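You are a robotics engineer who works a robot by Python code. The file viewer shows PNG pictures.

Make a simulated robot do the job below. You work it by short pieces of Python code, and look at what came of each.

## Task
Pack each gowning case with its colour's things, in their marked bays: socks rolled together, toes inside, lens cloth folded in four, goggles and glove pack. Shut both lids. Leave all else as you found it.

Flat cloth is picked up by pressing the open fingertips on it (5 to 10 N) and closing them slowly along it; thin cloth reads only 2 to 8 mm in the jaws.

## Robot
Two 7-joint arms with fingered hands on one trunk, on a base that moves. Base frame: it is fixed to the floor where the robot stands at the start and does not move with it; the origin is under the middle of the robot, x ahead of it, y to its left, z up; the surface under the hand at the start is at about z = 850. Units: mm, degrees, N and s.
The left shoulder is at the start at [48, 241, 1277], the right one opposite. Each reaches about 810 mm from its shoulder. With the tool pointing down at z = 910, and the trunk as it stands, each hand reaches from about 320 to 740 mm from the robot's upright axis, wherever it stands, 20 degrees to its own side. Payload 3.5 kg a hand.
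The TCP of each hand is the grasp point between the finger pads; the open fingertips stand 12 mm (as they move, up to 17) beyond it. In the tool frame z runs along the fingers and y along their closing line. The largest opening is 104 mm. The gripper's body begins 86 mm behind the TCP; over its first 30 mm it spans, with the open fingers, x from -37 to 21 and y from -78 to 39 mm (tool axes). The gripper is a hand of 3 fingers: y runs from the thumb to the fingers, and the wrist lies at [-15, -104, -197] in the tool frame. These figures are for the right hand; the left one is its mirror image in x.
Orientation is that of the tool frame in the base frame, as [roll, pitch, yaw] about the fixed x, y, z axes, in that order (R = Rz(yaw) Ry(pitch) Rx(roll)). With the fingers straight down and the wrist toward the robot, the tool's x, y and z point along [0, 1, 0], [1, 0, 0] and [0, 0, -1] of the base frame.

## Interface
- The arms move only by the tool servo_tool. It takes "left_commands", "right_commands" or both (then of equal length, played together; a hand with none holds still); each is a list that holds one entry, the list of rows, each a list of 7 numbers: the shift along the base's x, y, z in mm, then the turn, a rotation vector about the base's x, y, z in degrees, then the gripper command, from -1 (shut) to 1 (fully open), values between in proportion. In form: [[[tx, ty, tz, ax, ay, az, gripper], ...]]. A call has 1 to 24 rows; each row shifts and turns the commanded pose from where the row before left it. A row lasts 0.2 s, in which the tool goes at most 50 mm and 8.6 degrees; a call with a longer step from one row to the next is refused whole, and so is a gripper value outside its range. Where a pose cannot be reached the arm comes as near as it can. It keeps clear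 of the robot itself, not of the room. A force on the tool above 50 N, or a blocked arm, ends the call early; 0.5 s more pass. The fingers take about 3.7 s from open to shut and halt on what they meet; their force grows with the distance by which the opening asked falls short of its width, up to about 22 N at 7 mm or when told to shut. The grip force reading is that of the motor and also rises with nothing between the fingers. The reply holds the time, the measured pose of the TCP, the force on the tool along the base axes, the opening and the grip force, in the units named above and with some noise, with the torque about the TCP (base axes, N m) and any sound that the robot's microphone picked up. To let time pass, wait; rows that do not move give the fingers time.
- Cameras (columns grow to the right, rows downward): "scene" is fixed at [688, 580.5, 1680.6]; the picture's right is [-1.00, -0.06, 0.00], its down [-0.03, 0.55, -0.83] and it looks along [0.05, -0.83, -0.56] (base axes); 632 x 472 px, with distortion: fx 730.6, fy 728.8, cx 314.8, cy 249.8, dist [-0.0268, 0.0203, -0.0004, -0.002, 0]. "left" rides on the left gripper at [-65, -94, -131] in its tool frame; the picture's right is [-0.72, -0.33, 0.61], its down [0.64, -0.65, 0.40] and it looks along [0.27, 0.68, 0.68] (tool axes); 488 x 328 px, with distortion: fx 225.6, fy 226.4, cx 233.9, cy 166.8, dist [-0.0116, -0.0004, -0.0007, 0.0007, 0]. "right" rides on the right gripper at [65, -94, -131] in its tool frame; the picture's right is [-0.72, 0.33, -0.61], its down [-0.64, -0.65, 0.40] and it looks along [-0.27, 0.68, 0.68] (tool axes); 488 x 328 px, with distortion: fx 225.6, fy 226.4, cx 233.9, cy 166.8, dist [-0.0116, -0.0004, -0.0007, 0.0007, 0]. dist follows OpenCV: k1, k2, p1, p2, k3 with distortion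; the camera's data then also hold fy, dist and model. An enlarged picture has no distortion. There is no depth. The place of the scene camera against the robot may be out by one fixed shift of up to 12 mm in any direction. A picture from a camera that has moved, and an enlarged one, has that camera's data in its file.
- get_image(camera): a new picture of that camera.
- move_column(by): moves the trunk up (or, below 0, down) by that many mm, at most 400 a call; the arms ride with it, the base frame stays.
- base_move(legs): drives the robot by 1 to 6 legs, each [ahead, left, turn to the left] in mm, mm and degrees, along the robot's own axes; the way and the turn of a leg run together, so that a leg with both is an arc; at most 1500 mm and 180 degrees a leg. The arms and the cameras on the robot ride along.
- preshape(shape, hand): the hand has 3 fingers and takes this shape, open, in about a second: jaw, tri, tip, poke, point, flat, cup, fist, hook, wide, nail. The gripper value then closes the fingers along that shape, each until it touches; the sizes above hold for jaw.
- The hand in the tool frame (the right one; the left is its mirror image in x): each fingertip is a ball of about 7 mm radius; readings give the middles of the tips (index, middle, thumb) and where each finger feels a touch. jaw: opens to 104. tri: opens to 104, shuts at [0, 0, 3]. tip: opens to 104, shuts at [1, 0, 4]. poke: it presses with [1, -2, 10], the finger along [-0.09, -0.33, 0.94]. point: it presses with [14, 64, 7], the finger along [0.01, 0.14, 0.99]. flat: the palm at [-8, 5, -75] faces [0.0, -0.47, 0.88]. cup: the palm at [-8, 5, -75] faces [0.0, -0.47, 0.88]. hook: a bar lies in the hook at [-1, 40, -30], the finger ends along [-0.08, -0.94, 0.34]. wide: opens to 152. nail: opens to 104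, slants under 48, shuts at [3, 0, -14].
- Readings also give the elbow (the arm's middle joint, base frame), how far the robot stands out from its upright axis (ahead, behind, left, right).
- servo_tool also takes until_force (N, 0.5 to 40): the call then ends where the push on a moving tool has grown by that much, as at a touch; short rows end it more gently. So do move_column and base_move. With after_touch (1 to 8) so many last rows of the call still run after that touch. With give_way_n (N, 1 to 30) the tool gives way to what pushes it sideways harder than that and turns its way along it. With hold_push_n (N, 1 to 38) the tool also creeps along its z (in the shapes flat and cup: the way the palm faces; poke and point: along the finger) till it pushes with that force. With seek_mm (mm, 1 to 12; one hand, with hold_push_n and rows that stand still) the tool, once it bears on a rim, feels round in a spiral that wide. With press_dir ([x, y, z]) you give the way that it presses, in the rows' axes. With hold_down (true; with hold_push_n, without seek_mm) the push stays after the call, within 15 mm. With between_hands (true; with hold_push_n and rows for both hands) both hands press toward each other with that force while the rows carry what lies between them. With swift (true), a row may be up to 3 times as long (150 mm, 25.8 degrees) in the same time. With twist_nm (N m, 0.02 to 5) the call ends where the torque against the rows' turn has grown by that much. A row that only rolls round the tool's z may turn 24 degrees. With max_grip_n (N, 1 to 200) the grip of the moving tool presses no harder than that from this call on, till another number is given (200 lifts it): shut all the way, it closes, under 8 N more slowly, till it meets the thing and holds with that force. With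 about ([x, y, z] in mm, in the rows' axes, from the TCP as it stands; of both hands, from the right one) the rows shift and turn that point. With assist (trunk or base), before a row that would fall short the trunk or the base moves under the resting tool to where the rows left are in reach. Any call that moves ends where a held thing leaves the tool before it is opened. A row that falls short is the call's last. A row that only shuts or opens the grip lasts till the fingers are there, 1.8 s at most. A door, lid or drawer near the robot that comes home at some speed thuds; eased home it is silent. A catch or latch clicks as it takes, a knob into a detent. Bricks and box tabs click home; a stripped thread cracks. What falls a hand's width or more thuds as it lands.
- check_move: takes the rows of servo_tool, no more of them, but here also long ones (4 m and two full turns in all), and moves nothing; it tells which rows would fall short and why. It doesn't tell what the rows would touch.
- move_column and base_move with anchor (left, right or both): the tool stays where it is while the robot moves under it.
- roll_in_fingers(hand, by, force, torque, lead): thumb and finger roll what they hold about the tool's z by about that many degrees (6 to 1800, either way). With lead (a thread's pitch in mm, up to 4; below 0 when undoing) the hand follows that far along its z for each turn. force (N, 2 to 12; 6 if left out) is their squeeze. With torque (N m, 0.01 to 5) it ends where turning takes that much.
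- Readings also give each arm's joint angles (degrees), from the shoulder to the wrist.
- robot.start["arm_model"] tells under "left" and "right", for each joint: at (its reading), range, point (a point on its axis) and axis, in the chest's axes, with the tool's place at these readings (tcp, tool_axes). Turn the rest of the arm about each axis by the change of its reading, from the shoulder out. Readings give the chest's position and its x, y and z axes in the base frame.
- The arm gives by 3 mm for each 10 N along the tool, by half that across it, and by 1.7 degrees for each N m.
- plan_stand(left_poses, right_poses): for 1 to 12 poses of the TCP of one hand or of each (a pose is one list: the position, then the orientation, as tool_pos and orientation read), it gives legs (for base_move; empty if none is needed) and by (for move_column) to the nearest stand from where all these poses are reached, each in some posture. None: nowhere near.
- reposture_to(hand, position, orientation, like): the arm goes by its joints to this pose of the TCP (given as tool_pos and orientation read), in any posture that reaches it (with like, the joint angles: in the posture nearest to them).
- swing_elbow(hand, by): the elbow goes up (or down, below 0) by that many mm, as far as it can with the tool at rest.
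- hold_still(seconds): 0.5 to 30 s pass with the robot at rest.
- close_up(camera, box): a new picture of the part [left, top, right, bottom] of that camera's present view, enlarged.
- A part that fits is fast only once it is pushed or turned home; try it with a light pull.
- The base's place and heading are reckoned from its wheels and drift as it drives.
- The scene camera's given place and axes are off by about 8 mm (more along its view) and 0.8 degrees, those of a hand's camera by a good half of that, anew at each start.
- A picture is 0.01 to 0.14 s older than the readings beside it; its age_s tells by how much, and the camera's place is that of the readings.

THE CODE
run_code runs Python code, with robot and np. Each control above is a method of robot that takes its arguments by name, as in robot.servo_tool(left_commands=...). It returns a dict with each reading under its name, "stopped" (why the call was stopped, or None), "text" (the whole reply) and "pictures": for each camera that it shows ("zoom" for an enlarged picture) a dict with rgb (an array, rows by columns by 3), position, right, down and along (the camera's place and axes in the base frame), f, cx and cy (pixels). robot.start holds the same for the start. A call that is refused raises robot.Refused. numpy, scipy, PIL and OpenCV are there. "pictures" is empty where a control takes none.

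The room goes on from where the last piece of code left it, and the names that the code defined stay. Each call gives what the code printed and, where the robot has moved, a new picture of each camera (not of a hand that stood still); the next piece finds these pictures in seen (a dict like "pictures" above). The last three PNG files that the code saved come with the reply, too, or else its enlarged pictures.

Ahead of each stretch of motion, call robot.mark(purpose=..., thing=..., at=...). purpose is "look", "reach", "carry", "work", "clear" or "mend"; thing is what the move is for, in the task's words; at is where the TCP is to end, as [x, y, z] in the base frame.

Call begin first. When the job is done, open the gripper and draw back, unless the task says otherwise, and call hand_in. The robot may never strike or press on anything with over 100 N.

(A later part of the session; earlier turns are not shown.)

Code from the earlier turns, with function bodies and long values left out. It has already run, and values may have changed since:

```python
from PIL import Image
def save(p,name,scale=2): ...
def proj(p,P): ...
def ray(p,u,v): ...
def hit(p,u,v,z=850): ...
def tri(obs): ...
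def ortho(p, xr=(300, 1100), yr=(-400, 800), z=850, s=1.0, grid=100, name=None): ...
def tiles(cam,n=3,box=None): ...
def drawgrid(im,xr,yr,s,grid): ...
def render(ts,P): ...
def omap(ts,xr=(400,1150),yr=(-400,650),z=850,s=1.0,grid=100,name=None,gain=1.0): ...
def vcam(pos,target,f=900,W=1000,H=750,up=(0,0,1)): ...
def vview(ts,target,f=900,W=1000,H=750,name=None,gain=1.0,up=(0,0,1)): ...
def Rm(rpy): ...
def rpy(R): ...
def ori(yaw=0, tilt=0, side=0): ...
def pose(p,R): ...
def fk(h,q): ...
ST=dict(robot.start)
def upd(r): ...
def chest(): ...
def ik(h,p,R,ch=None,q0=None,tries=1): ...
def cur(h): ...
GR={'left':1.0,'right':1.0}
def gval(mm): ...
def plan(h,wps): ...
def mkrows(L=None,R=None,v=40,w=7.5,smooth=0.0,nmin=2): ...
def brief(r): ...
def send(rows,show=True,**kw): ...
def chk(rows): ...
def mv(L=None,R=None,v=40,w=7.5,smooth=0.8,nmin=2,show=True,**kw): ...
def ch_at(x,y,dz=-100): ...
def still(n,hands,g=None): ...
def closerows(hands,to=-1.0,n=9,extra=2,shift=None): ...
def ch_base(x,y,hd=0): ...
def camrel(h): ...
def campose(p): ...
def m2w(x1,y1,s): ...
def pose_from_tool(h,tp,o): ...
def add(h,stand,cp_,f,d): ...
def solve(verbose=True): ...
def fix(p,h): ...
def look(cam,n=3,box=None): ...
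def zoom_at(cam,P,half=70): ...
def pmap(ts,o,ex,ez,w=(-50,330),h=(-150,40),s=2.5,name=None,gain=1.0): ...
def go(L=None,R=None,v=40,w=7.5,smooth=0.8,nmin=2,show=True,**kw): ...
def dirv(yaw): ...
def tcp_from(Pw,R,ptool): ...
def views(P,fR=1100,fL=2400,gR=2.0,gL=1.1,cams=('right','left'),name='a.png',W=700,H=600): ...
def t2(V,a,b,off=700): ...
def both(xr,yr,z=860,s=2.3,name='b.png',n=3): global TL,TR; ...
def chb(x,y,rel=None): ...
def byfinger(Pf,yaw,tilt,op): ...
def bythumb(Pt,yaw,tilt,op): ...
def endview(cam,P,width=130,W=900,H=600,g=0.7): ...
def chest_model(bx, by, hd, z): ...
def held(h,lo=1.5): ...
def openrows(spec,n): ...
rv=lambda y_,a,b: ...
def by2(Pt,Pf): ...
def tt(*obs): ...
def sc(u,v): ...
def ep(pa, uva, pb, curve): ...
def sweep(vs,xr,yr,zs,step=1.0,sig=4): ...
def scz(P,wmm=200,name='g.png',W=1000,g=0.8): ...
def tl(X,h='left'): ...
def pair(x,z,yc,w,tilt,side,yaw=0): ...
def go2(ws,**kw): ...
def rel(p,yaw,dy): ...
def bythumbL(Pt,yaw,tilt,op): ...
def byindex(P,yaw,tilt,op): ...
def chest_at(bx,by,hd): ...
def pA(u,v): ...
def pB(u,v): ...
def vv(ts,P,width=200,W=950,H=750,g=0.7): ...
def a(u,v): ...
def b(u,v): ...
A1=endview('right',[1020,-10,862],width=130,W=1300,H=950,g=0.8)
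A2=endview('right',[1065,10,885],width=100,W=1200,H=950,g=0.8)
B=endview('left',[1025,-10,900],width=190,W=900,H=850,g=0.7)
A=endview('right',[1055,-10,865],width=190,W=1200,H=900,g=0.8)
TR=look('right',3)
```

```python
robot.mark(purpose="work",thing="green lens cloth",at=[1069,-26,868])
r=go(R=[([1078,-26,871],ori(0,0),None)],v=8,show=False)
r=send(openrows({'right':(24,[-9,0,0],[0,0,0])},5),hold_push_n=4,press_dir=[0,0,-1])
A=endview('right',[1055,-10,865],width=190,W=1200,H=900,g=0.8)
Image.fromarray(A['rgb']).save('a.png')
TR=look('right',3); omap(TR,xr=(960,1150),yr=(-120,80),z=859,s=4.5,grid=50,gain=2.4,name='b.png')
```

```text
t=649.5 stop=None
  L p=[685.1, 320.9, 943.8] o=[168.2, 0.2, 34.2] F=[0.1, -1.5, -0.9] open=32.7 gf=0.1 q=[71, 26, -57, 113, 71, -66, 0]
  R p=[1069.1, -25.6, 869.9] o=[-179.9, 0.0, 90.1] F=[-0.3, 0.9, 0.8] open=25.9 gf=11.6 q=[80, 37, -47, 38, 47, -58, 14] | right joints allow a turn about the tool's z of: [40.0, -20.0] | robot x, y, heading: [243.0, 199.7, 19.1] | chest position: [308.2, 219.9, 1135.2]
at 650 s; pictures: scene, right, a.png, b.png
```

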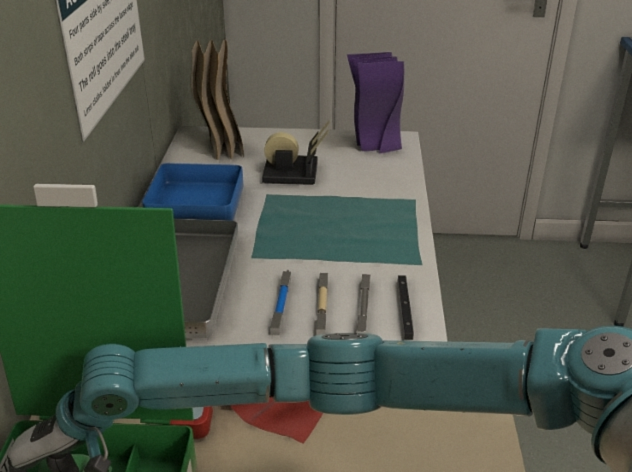

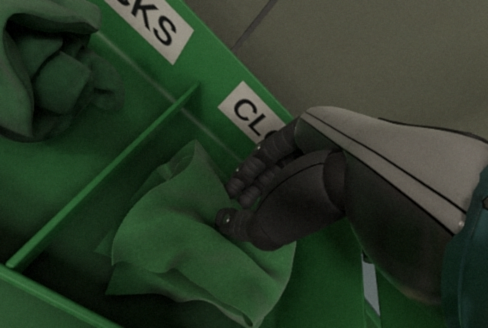

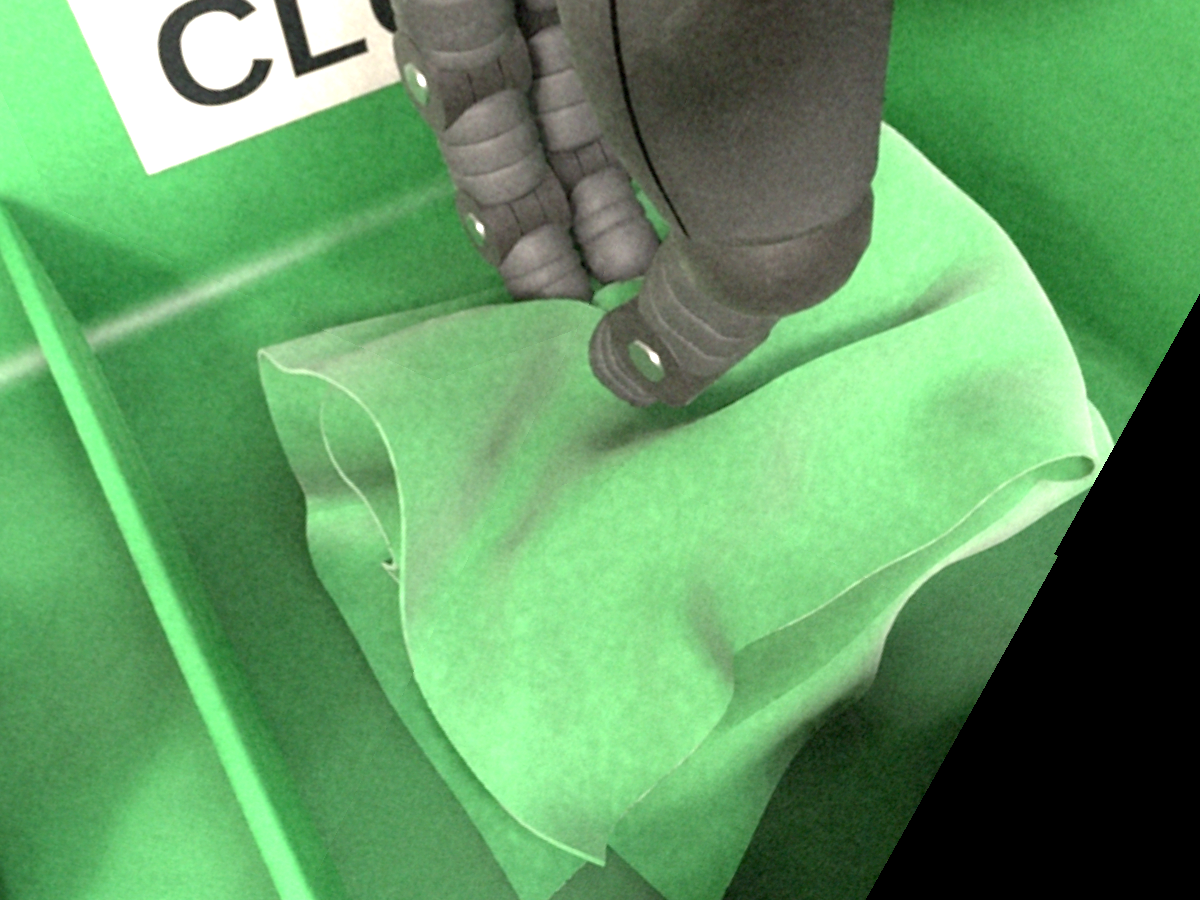

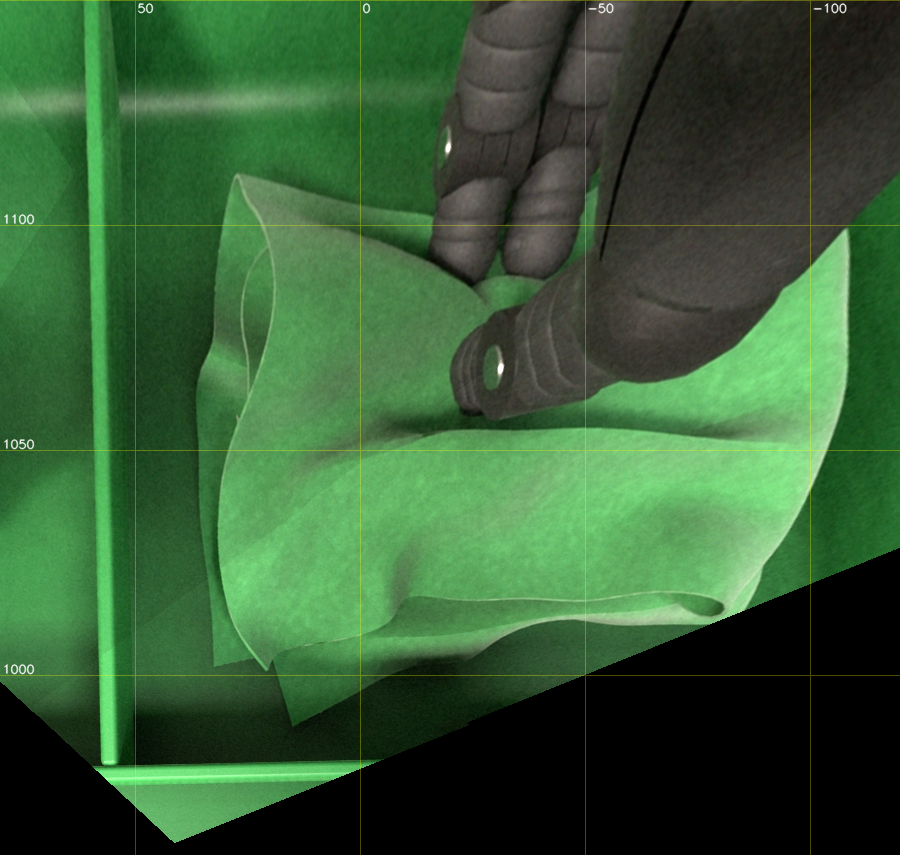

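```python
robot.mark(purpose="clear",thing="green lens cloth",at=[1050,-5,925])
r=go(R=[([1069,-26,890],ori(0,0),26),([1050,-5,928],ori(0,0),26)],v=16)
A=endview('right',[1055,-15,865],width=190,W=1200,H=900,g=0.8)
Image.fromarray(A['rgb']).save('a.png')
TR=look('right',3); omap(TR,xr=(960,1150),yr=(-120,80),z=861,s=4.5,grid=50,gain=2.4,name='b.png')
S=scz([1050,-60,880],wmm=220,name='g.png')
```

```text
t=651.9 stop=None
  L p=[685.2, 320.9, 943.9] o=[168.2, 0.2, 34.2] F=[0.2, -1.4, -0.4] open=32.7 gf=0.2 q=[71, 26, -57, 113, 71, -66, 0]
  R p=[1049.7, -4.9, 927.7] o=[180.0, 0.1, 89.6] F=[-0.2, 0.1, -0.7] open=24.0 gf=0.2 q=[81, 41, -47, 54, 45, -70, 23] | right joints allow a turn about the tool's z of: [50.0, -40.0] | robot x, y, heading: [243.0, 199.7, 19.1] | chest position: [308.2, 219.9, 1135.3]
at 652 s; pictures: scene, right, a.png, b.png, g.png
```

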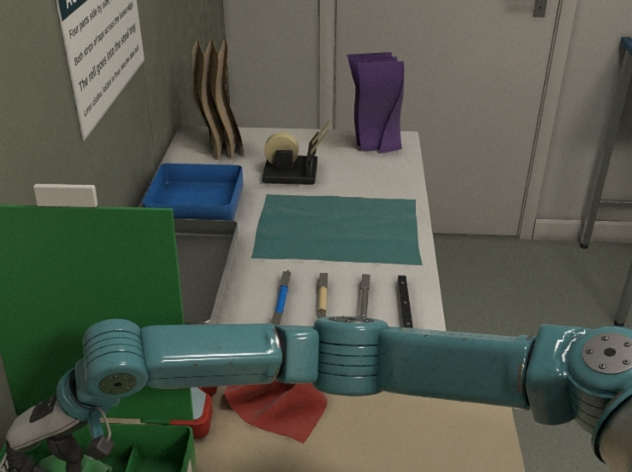

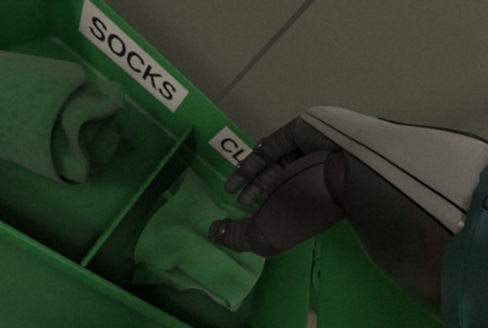

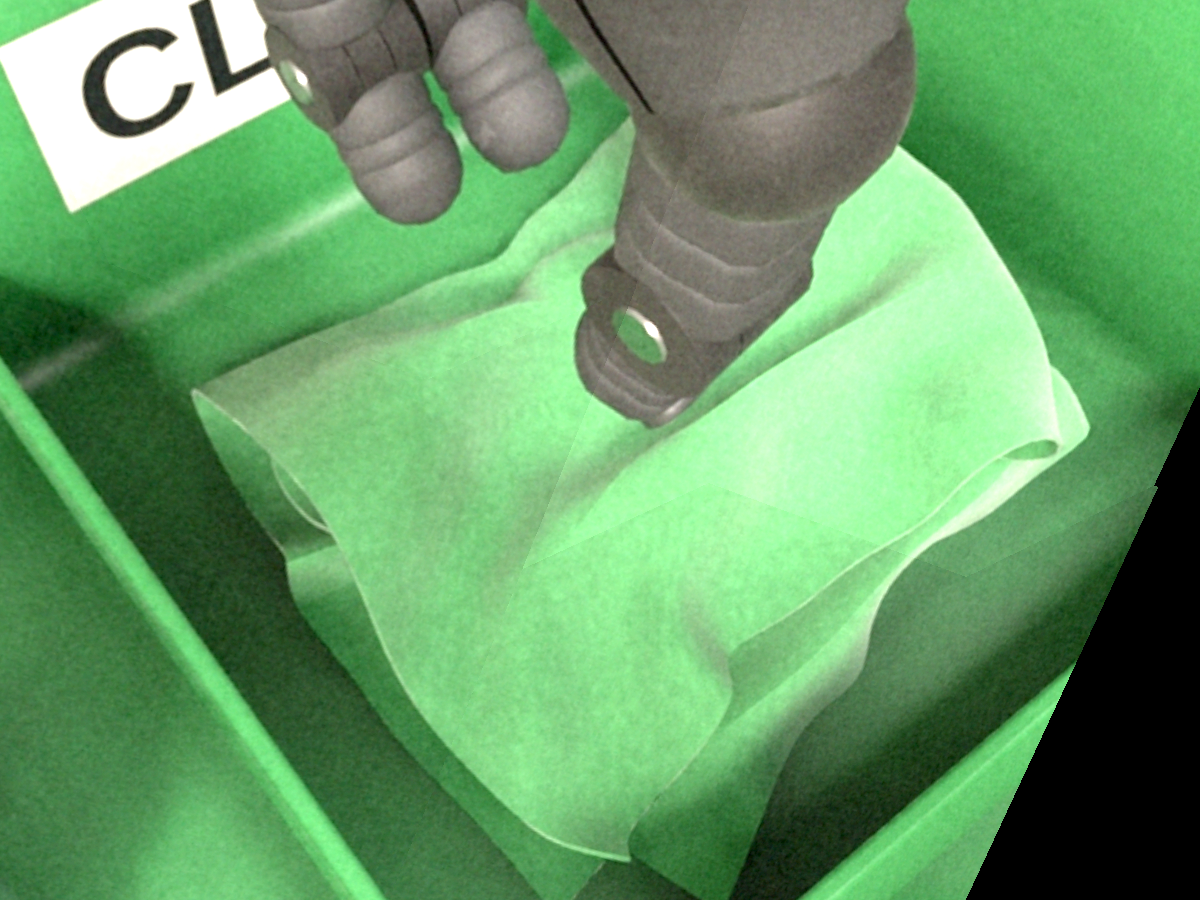

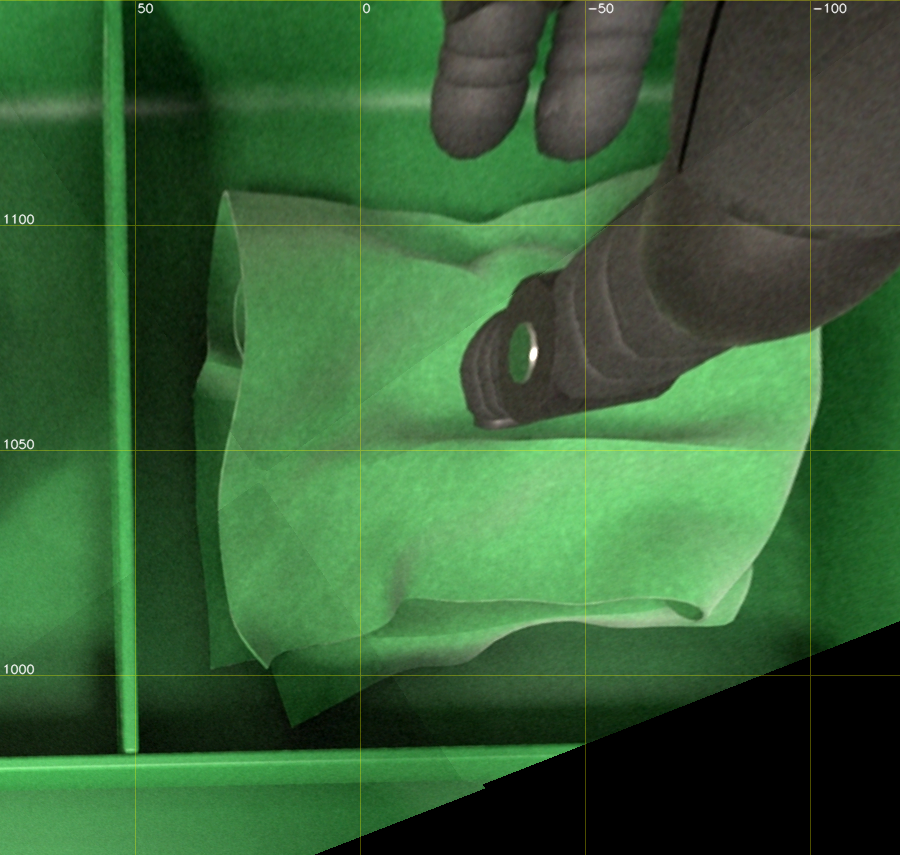

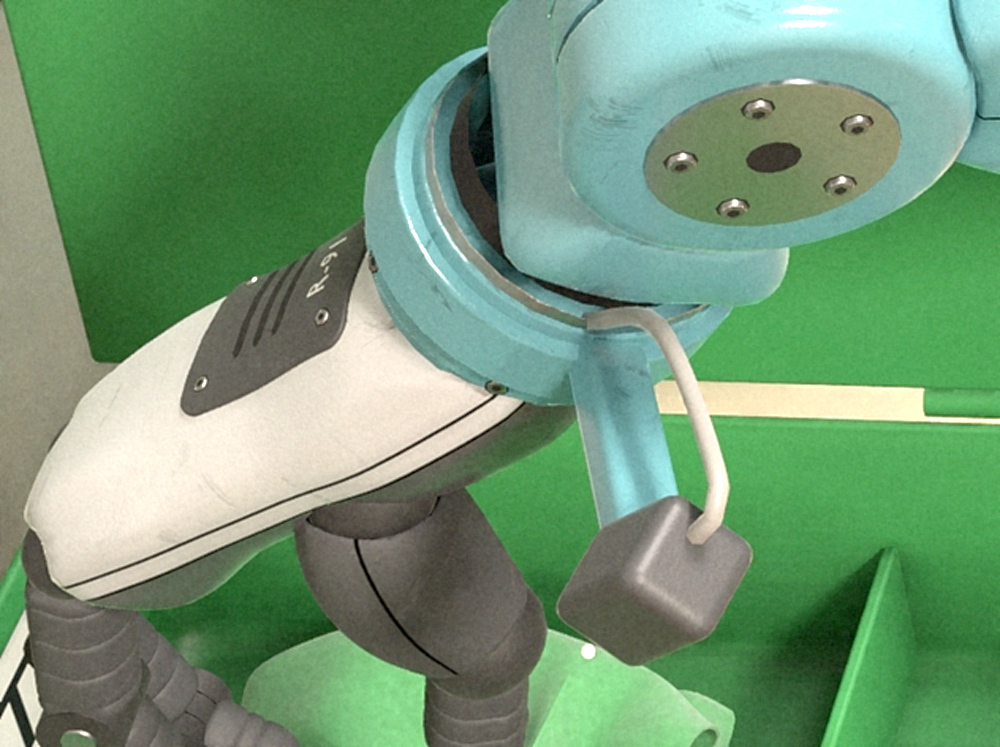

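```python
print('ridge end',tt((S,555,630),(A,1000,245)))
print('tube',tt((S,706,736),(A,1032,450)))
print('bottom right corner',tt((S,733,710),(A,1088,430)))
print(ep.__doc__)
for z in (860,870,880,890): print(z,hit(S,243,695,z).round(),hit(S,330,630,z).round())
```

```text
ridge end ([1155.3, -284.0, 636.9], array([0.9, 0.9]))
tube ([1012.0, -66.7, 869.3], array([0.4, 0.4]))
bottom right corner ([1014.5, -87.8, 852.6], array([0.5, 0.5]))
None
860 [1116.  -79.  860.] [1104.  -97.  860.]
870 [1111.  -71.  870.] [1099.  -89.  870.]
880 [1105.  -63.  880.] [1094.  -81.  880.]
890 [1100.  -55.  890.] [1089.  -72.  890.]
at 652 s; pictures: none, as the robot has not moved
```

```python
robot.mark(purpose="work",thing="green lens cloth",at=[1050,-52,868])
r=go(R=[([1072,-52,900],ori(0,0,-6),12),([1073,-52,873],ori(0,0,-6),12)],v=20,show=False,max_grip_n=16)
r=send(still(3,['right']),hold_push_n=3,press_dir=[0,0,-1])
r=send(openrows({'right':(56,[-22,0,0],[0,0,0])},8),hold_push_n=3,press_dir=[0,0,-1])
A=endview('right',[1055,-25,865],width=190,W=1200,H=900,g=0.8)
Image.fromarray(A['rgb']).save('a.png')
```

```text
t=654.9 stop=stopped in row 3 (right hand): the held thing left the tool; the commanded pose is now the measured one
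  L p=[685.2, 320.9, 943.8] o=[168.2, 0.2, 34.2] F=[0.4, -1.3, -1.1] open=32.7 gf=0.1 q=[71, 26, -57, 113, 71, -66, 0]
  R p=[1073.4, -52.5, 872.4] o=[179.9, 6.0, 90.0] F=[0.4, 0.4, 1.6] open=12.6 gf=0.1 q=[81, 36, -48, 35, 43, -58, 12] | left_mean force: [0.2, -1.28, -0.87] | right_mean force: [-0.13, -0.19, 1.46] | right joints allow a turn about the tool's z of: [40.0, -10.0] | robot x, y, heading: [243.0, 199.6, 19.1] | chest position: [308.3, 219.9, 1135.3] | stopped in row 3 (right hand): the held thing left the tool; the commanded pose is now the measured one
t=657.3 stop=None
  L p=[685.1, 321.0, 943.9] o=[168.2, 0.2, 34.2] F=[-0.1, -1.2, -1.1] open=32.7 gf=0.0 q=[71, 26, -57, 113, 71, -66, 0]
  R p=[1051.0, -52.2, 867.3] o=[180.0, 6.0, 90.0] F=[1.4, 0.7, 1.9] open=58.3 gf=0.0 q=[75, 42, -47, 50, 42, -63, 19] | right joints allow a turn about the tool's z of: [50.0, -30.0] | robot x, y, heading: [243.0, 199.7, 19.1] | chest position: [308.2, 220.0, 1135.3]
at 657 s; pictures: scene, right, a.png
```

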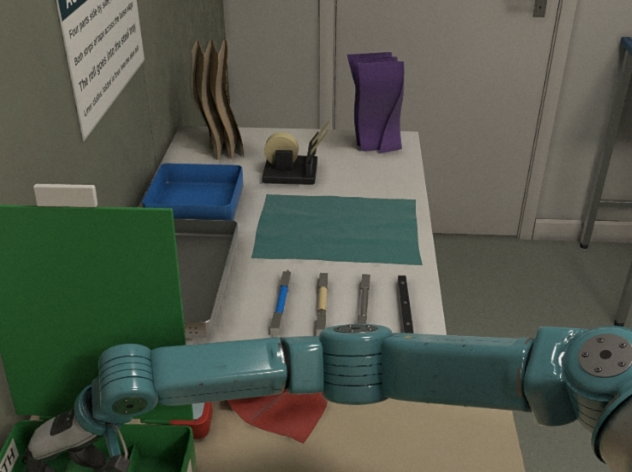

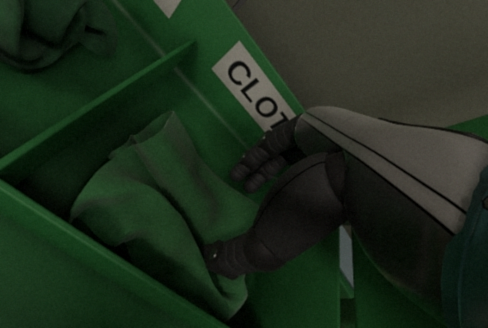

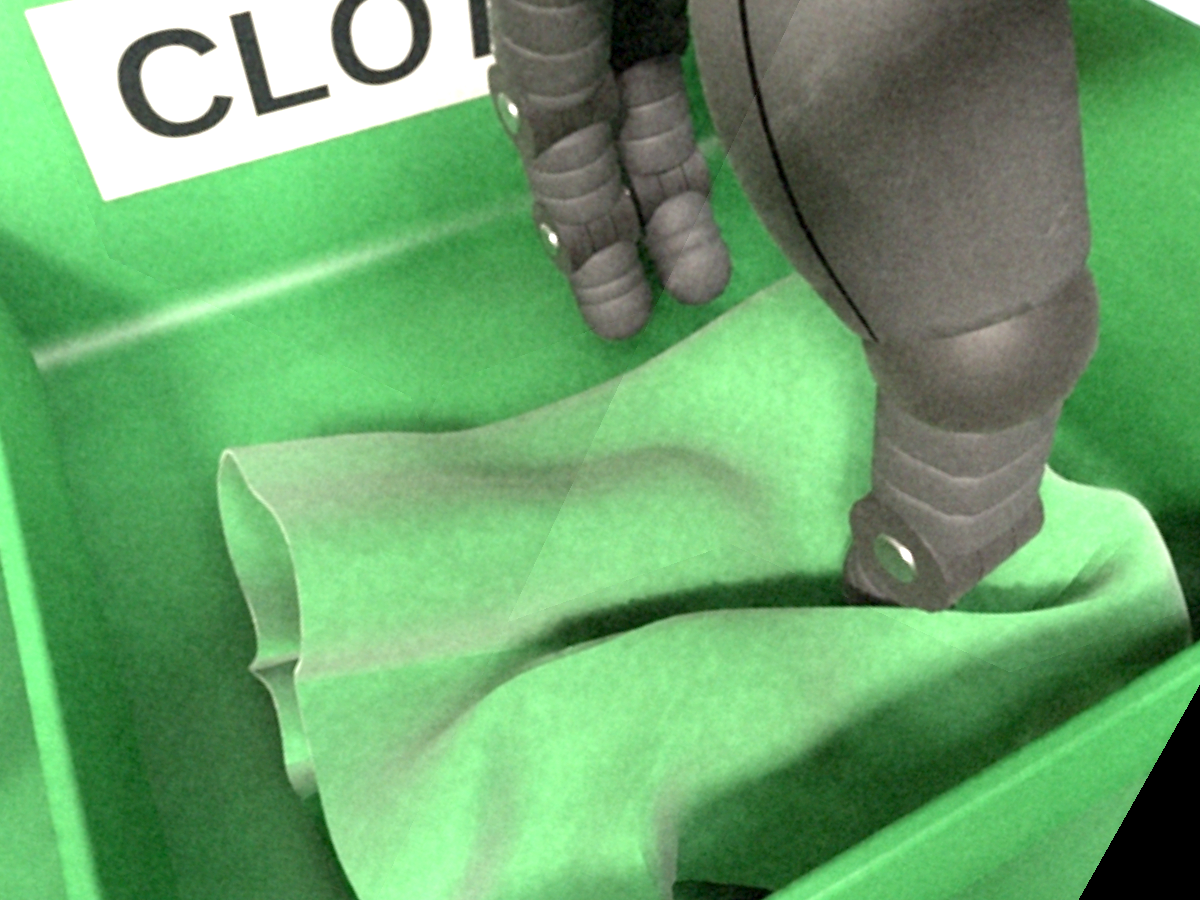

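```python
TR=look('right',3); omap(TR,xr=(950,1150),yr=(-120,80),z=861,s=4.5,grid=50,gain=2.6,name='b.png')
print(ST['right_fingertips'])
```

```text
[[6.0, 35.2, 4.2], [-10.9, 35.2, 4.1], [-0.3, -40.1, 3.4]]
at 657 s; pictures: b.png
```

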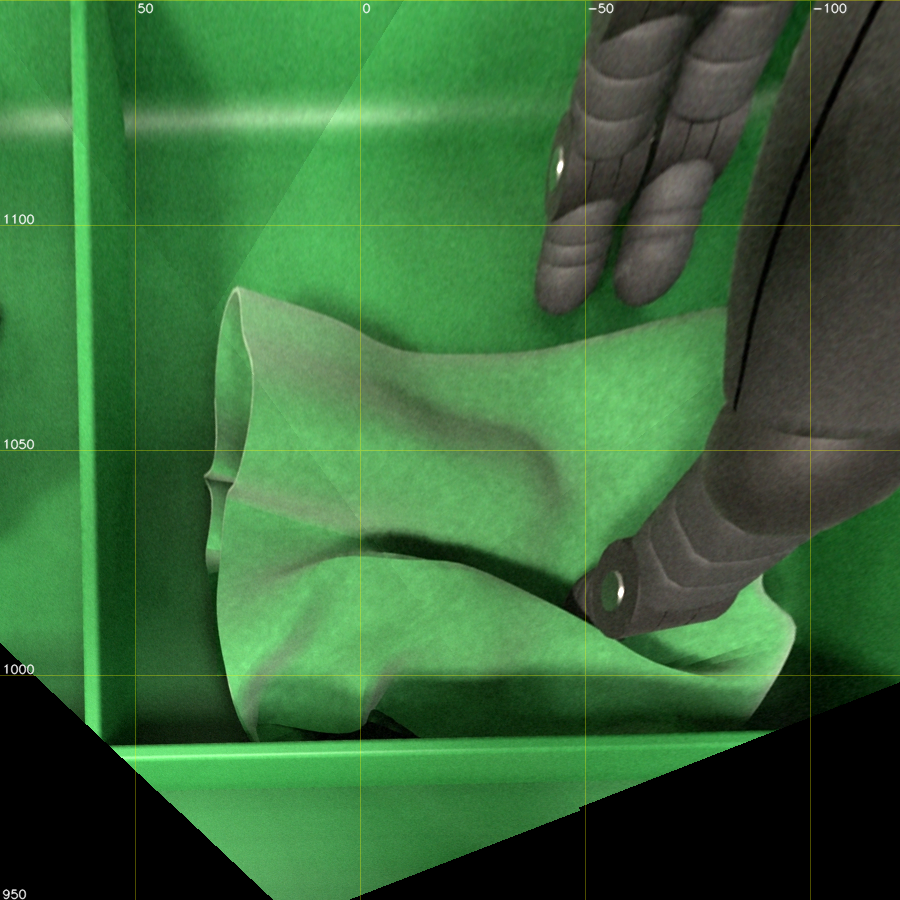

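```python
robot.mark(purpose="mend",thing="green lens cloth",at=[1075,-52,880])
p,R=cur('right'); T0=p+R.apply([-0.3,-40.1,3.4]); print(T0)
def bt(Pt,tilt,op,off,side=-6,yaw=0):
    R=ori(yaw,tilt,side); return (np.array(Pt)-R.apply([-0.3,-off,3.4]),R,op)
r=go(R=[bt(T0+[1,0,0],16,56,40),bt(T0+[22,0,0],23,50,35)],v=8,w=4,hold_push_n=3,press_dir=[0,0,-1])
TR=look('right',3); omap(TR,xr=(950,1150),yr=(-120,80),z=861,s=4.5,grid=50,gain=2.6,name='b.png')
p,R=cur('right'); print(p+R.apply(ST['right_fingertips'][2]),p+R.apply(ST['right_fingertips'][0]))
```

```text
[1010.9  -52.9  863.9]
t=659.2 stop=None
  L p=[684.8, 321.1, 944.0] o=[168.2, 0.2, 34.3] F=[0.1, -1.2, -1.0] open=32.7 gf=0.0 q=[71, 26, -57, 113, 71, -66, 0]
  R p=[1062.0, -52.4, 879.3] o=[157.3, 5.5, 87.8] F=[-2.7, 0.6, 3.7] open=46.6 gf=0.1 q=[60, 51, -44, 73, 22, -47, 44] | right joints allow a turn about the tool's z of: [80.0, -30.0] | robot x, y, heading: [243.1, 199.6, 19.1] | chest position: [307.8, 220.1, 1135.2]
[1033.7  -54.1  865.2] [1091.   -47.3  886.6]
at 659 s; pictures: scene, right, b.png
```

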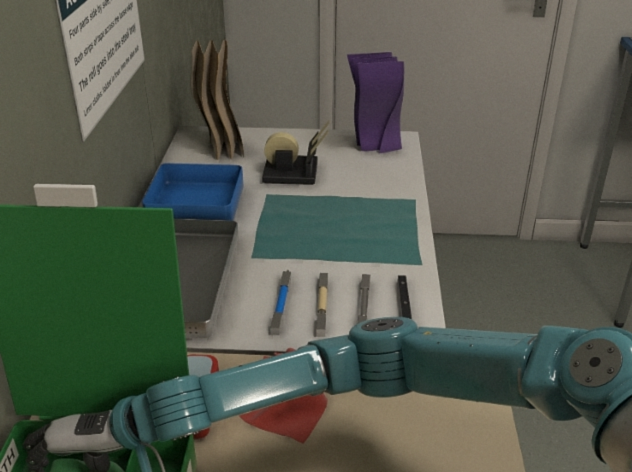

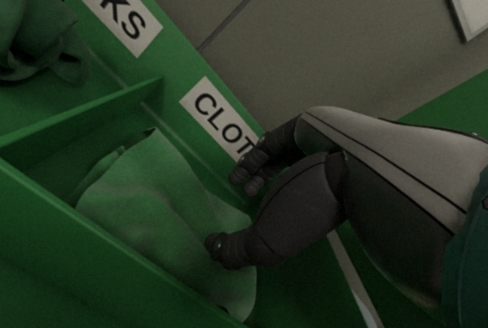

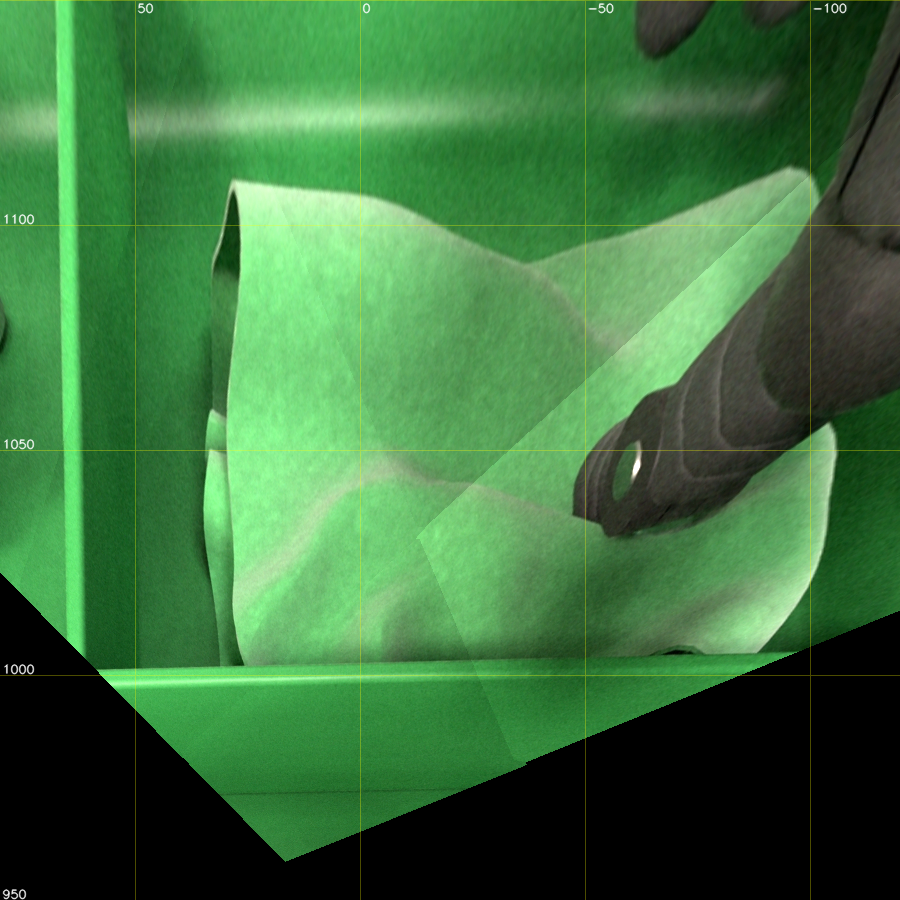

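```python
T1=p+R.apply(ST['right_fingertips'][2])
r=go(R=[bt(T1+[14,0,0],26,44,30)],v=7,w=4,hold_push_n=3,press_dir=[0,0,-1])
p,R=cur('right')
robot.mark(purpose="clear",thing="green lens cloth",at=[1050,-5,930])
r=go(R=[(p+[-2,0,22],R,44),([1050,-5,930],ori(0,0),30)],v=18)
A=endview('right',[1055,-15,865],width=190,W=1200,H=900,g=0.8)
Image.fromarray(A['rgb']).save('a.png')
TR=look('right',3); omap(TR,xr=(960,1150),yr=(-120,80),z=861,s=4.5,grid=50,gain=2.4,name='b.png')
S=scz([1050,-60,880],wmm=220,name='g.png')
```

```text
t=660.4 stop=None
  L p=[685.2, 320.9, 944.0] o=[168.2, 0.2, 34.2] F=[0.9, -0.2, -0.7] open=32.7 gf=0.0 q=[71, 26, -57, 113, 71, -66, 0]
  R p=[1074.8, -53.6, 880.6] o=[153.4, 5.5, 87.0] F=[-1.7, 0.5, 0.6] open=42.3 gf=0.0 q=[59, 50, -43, 70, 16, -43, 47] | right joints allow a turn about the tool's z of: [80.0, -30.0] | robot x, y, heading: [243.0, 199.7, 19.1] | chest position: [308.3, 219.9, 1135.2]
t=662.1 stop=None
  L p=[685.2, 320.9, 943.9] o=[168.2, 0.2, 34.2] F=[0.5, -0.4, -1.0] open=32.7 gf=0.0 q=[71, 26, -57, 113, 71, -66, 0]
  R p=[1049.4, -4.5, 928.9] o=[180.0, -0.1, 90.3] F=[-1.2, -0.1, 0.0] open=31.6 gf=0.2 q=[80, 40, -44, 54, 44, -70, 22] | right joints allow a turn about the tool's z of: [50.0, -40.0] | robot x, y, heading: [243.0, 199.7, 19.1] | chest position: [308.2, 219.9, 1135.3]
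at 662 s; pictures: scene, right, a.png, b.png, g.png
```

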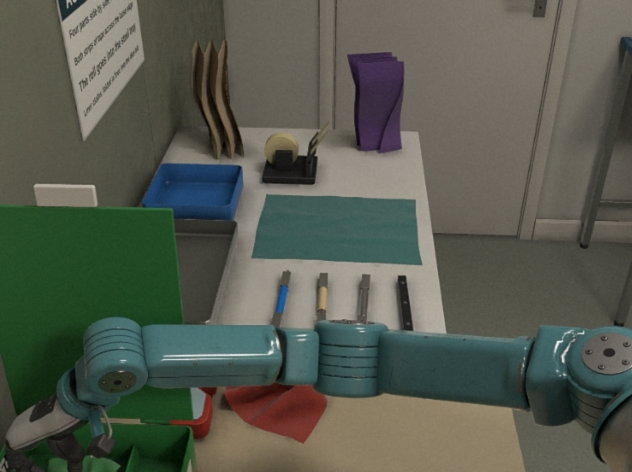

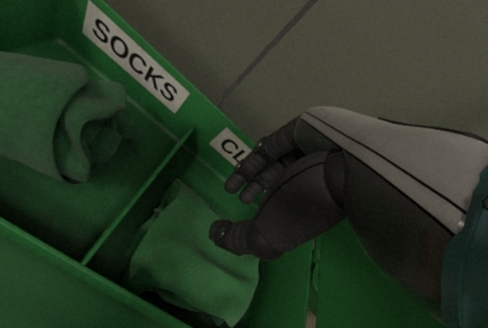

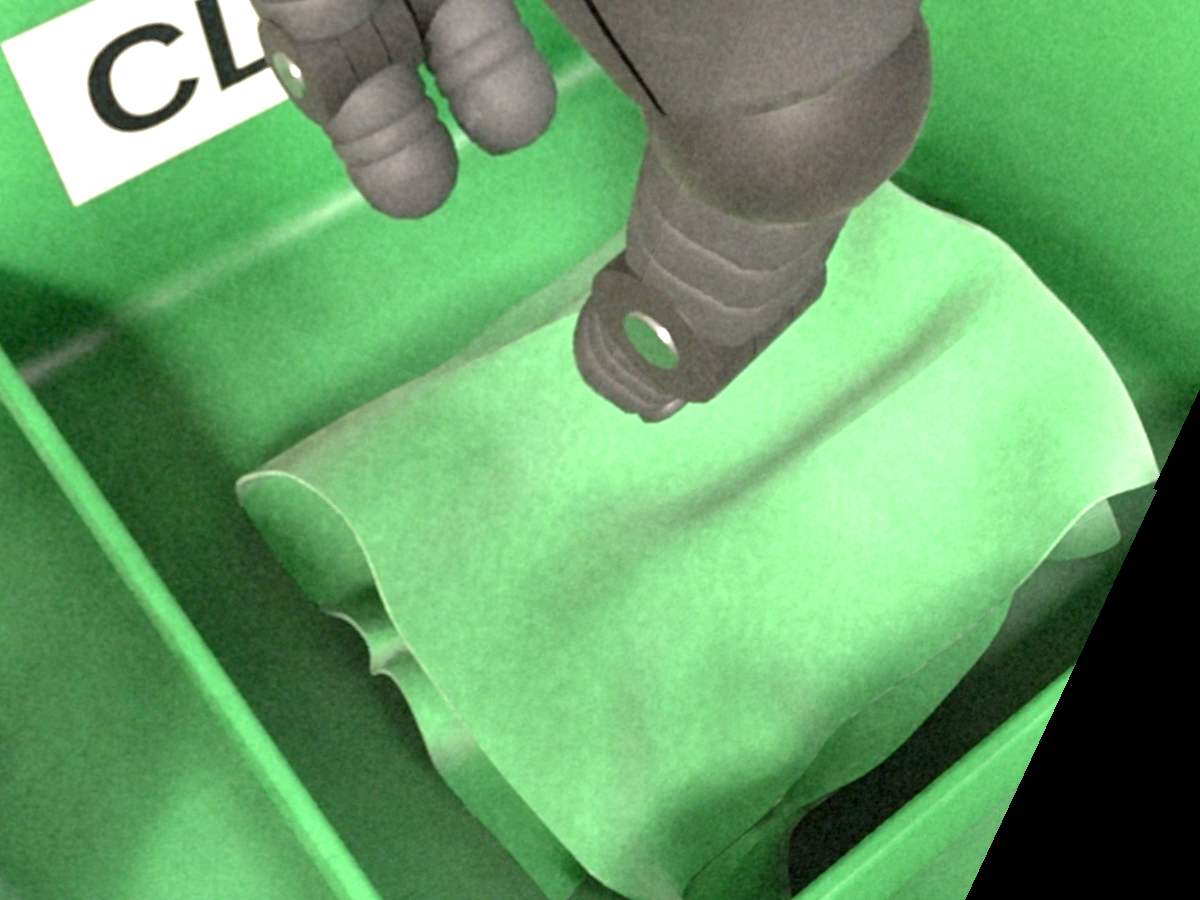

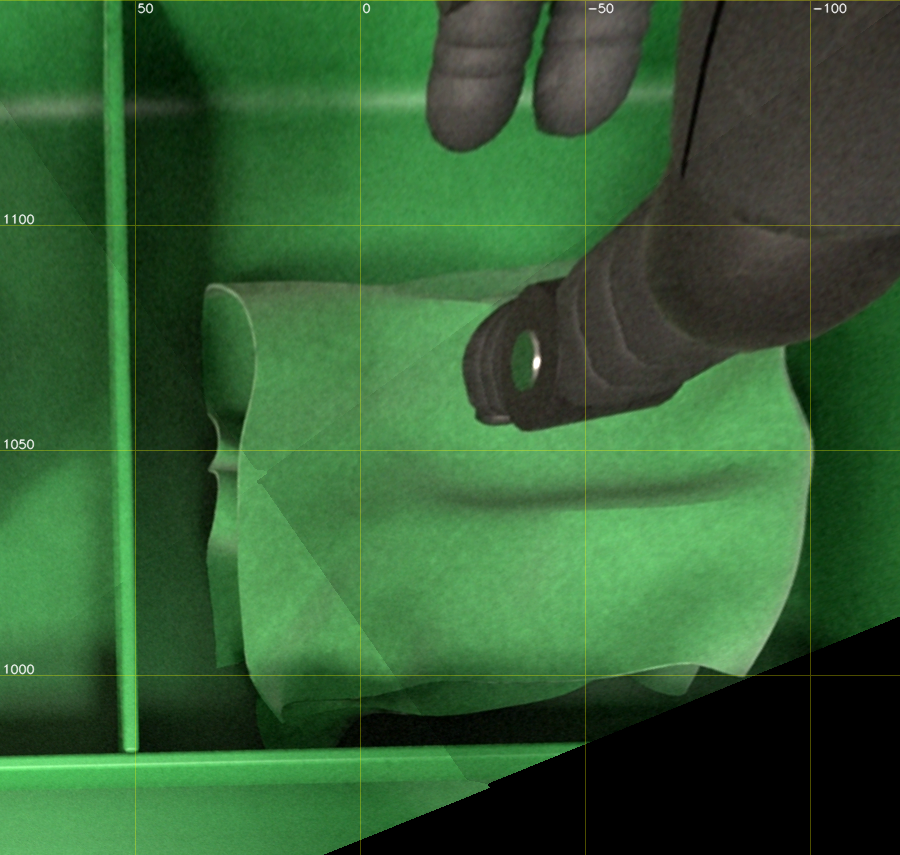

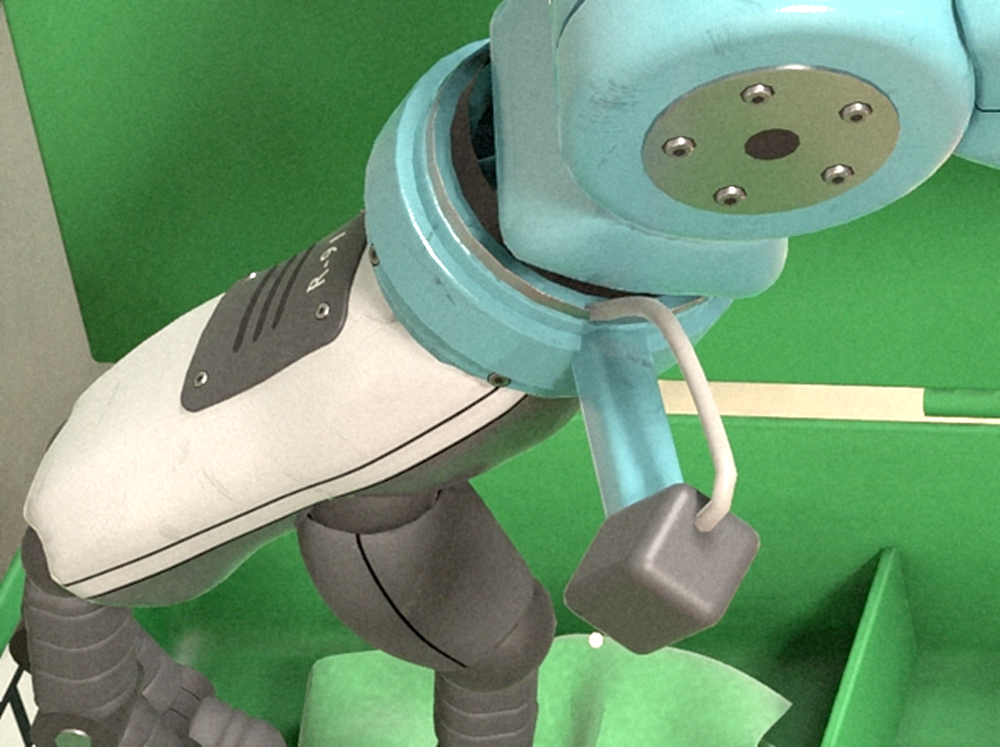

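```python
robot.mark(purpose="work",thing="green lens cloth",at=[1084,-14,868])
r=go(R=[([1062,-14,898],ori(0,0),8),([1063,-14,873],ori(0,0),8)],v=20,show=False)
r=send(still(4,['right']),hold_push_n=3.5,press_dir=[0,0,-1])
r=send({'right':[[3.5,0,0,0,0,0,GR['right']]]*6},hold_push_n=3.5,press_dir=[0,0,-1])
A=endview('right',[1055,-15,865],width=190,W=1200,H=900,g=0.8)
Image.fromarray(A['rgb']).save('a.png')
```

```text
t=664.8 stop=None
  L p=[685.1, 320.9, 943.9] o=[168.2, 0.2, 34.2] F=[0.4, -0.5, -0.7] open=32.7 gf=0.0 q=[71, 26, -57, 113, 71, -66, 0]
  R p=[1063.7, -14.2, 868.5] o=[180.0, -0.1, 89.8] F=[0.1, 0.2, 1.2] open=6.3 gf=1.0 q=[77, 37, -44, 43, 43, -61, 18] | left_mean force: [0.51, -0.54, -0.77] | right_mean force: [-0.42, 0.35, 0.69] | right joints allow a turn about the tool's z of: [40.0, -20.0] | robot x, y, heading: [243.0, 199.7, 19.1] | chest position: [308.1, 219.9, 1135.3]
t=666.4 stop=None
  L p=[684.9, 321.0, 944.0] o=[168.2, 0.2, 34.2] F=[0.7, -0.7, -0.7] open=32.7 gf=0.0 q=[71, 26, -57, 113, 71, -66, 0]
  R p=[1083.3, -14.4, 867.8] o=[-179.8, -0.1, 89.8] F=[-2.3, 0.0, 2.7] open=4.8 gf=0.1 q=[85, 28, -43, 21, 44, -54, 7] | right joints allow a turn about the tool's z of: [20.0, 0.0] | robot x, y, heading: [243.0, 199.7, 19.1] | chest position: [307.8, 220.0, 1135.3]
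at 666 s; pictures: scene, right, a.png
```

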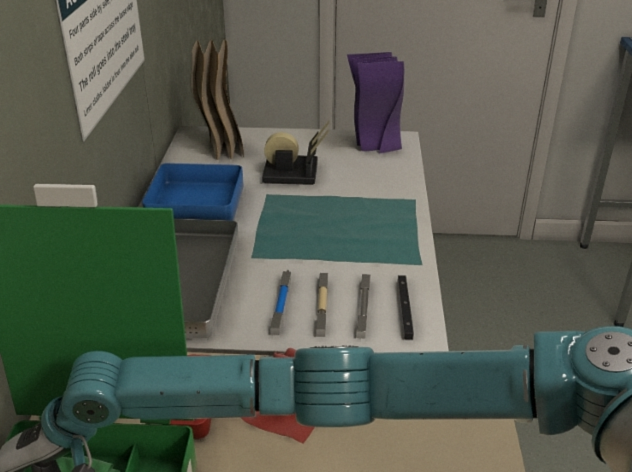

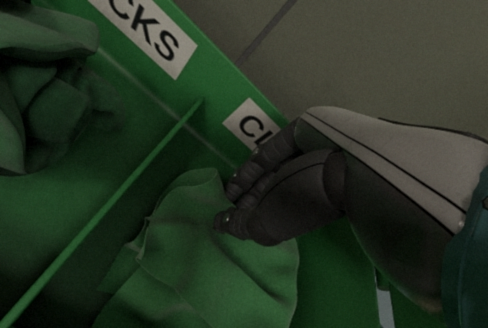

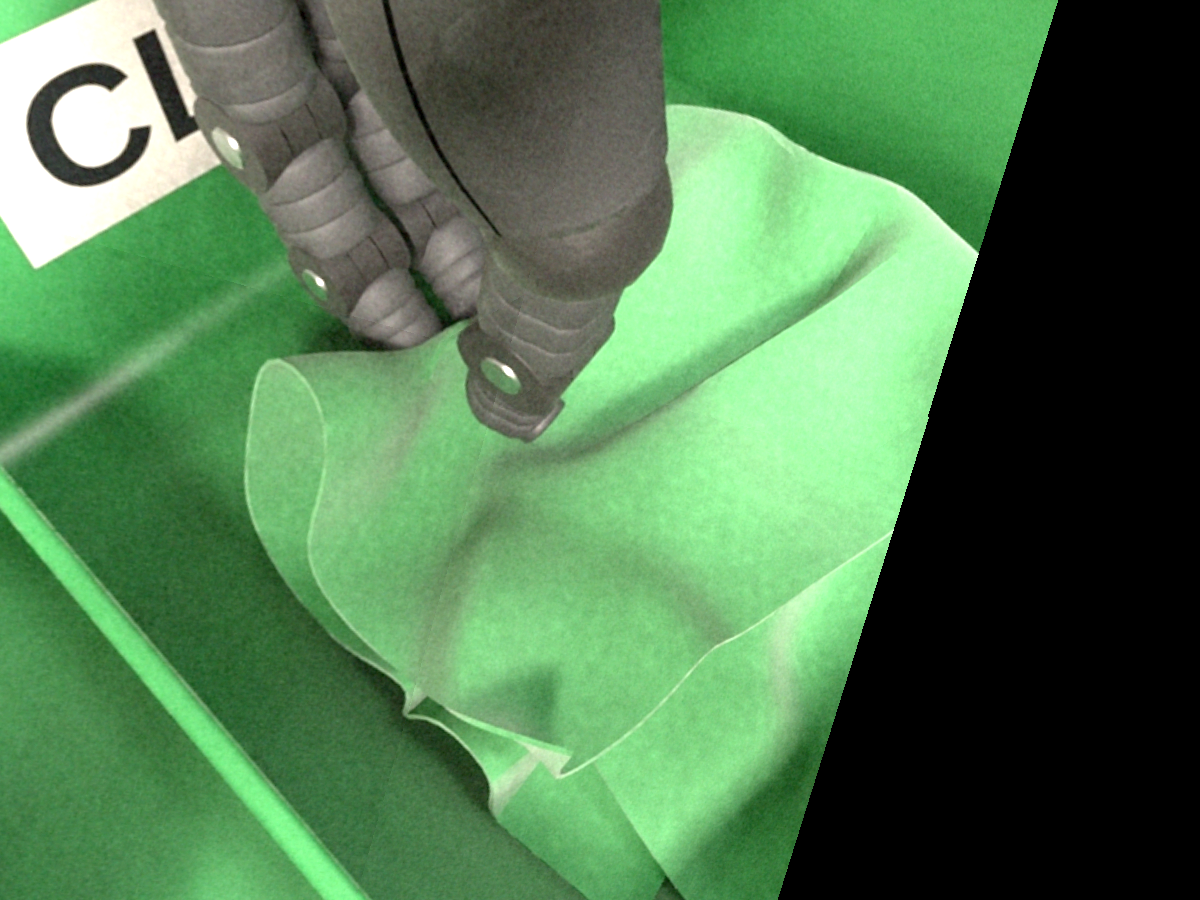

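```python
robot.mark(purpose="clear",thing="green lens cloth",at=[1050,-5,930])
r=go(R=[([1079,-14,880],ori(0,0),14),([1076,-14,900],ori(0,0),22),([1050,-5,930],ori(0,0),30)],v=14)
A=endview('right',[1055,-15,865],width=190,W=1200,H=900,g=0.8)
Image.fromarray(A['rgb']).save('a.png')
TR=look('right',3); omap(TR,xr=(960,1150),yr=(-120,80),z=861,s=4.5,grid=50,gain=2.4,name='b.png')
```

```text
t=668.2 stop=None
  L p=[685.2, 321.0, 943.8] o=[168.2, 0.2, 34.2] F=[0.0, -1.2, -0.8] open=32.7 gf=0.0 q=[71, 26, -57, 113, 71, -66, 0]
  R p=[1050.7, -4.6, 928.0] o=[179.9, 0.1, 90.2] F=[-0.5, 0.0, -0.1] open=27.0 gf=0.1 q=[80, 40, -42, 54, 43, -71, 21] | right joints allow a turn about the tool's z of: [50.0, -40.0] | robot x, y, heading: [243.0, 199.7, 19.1] | chest position: [308.2, 219.9, 1135.3]
at 668 s; pictures: scene, right, a.png, b.png
```

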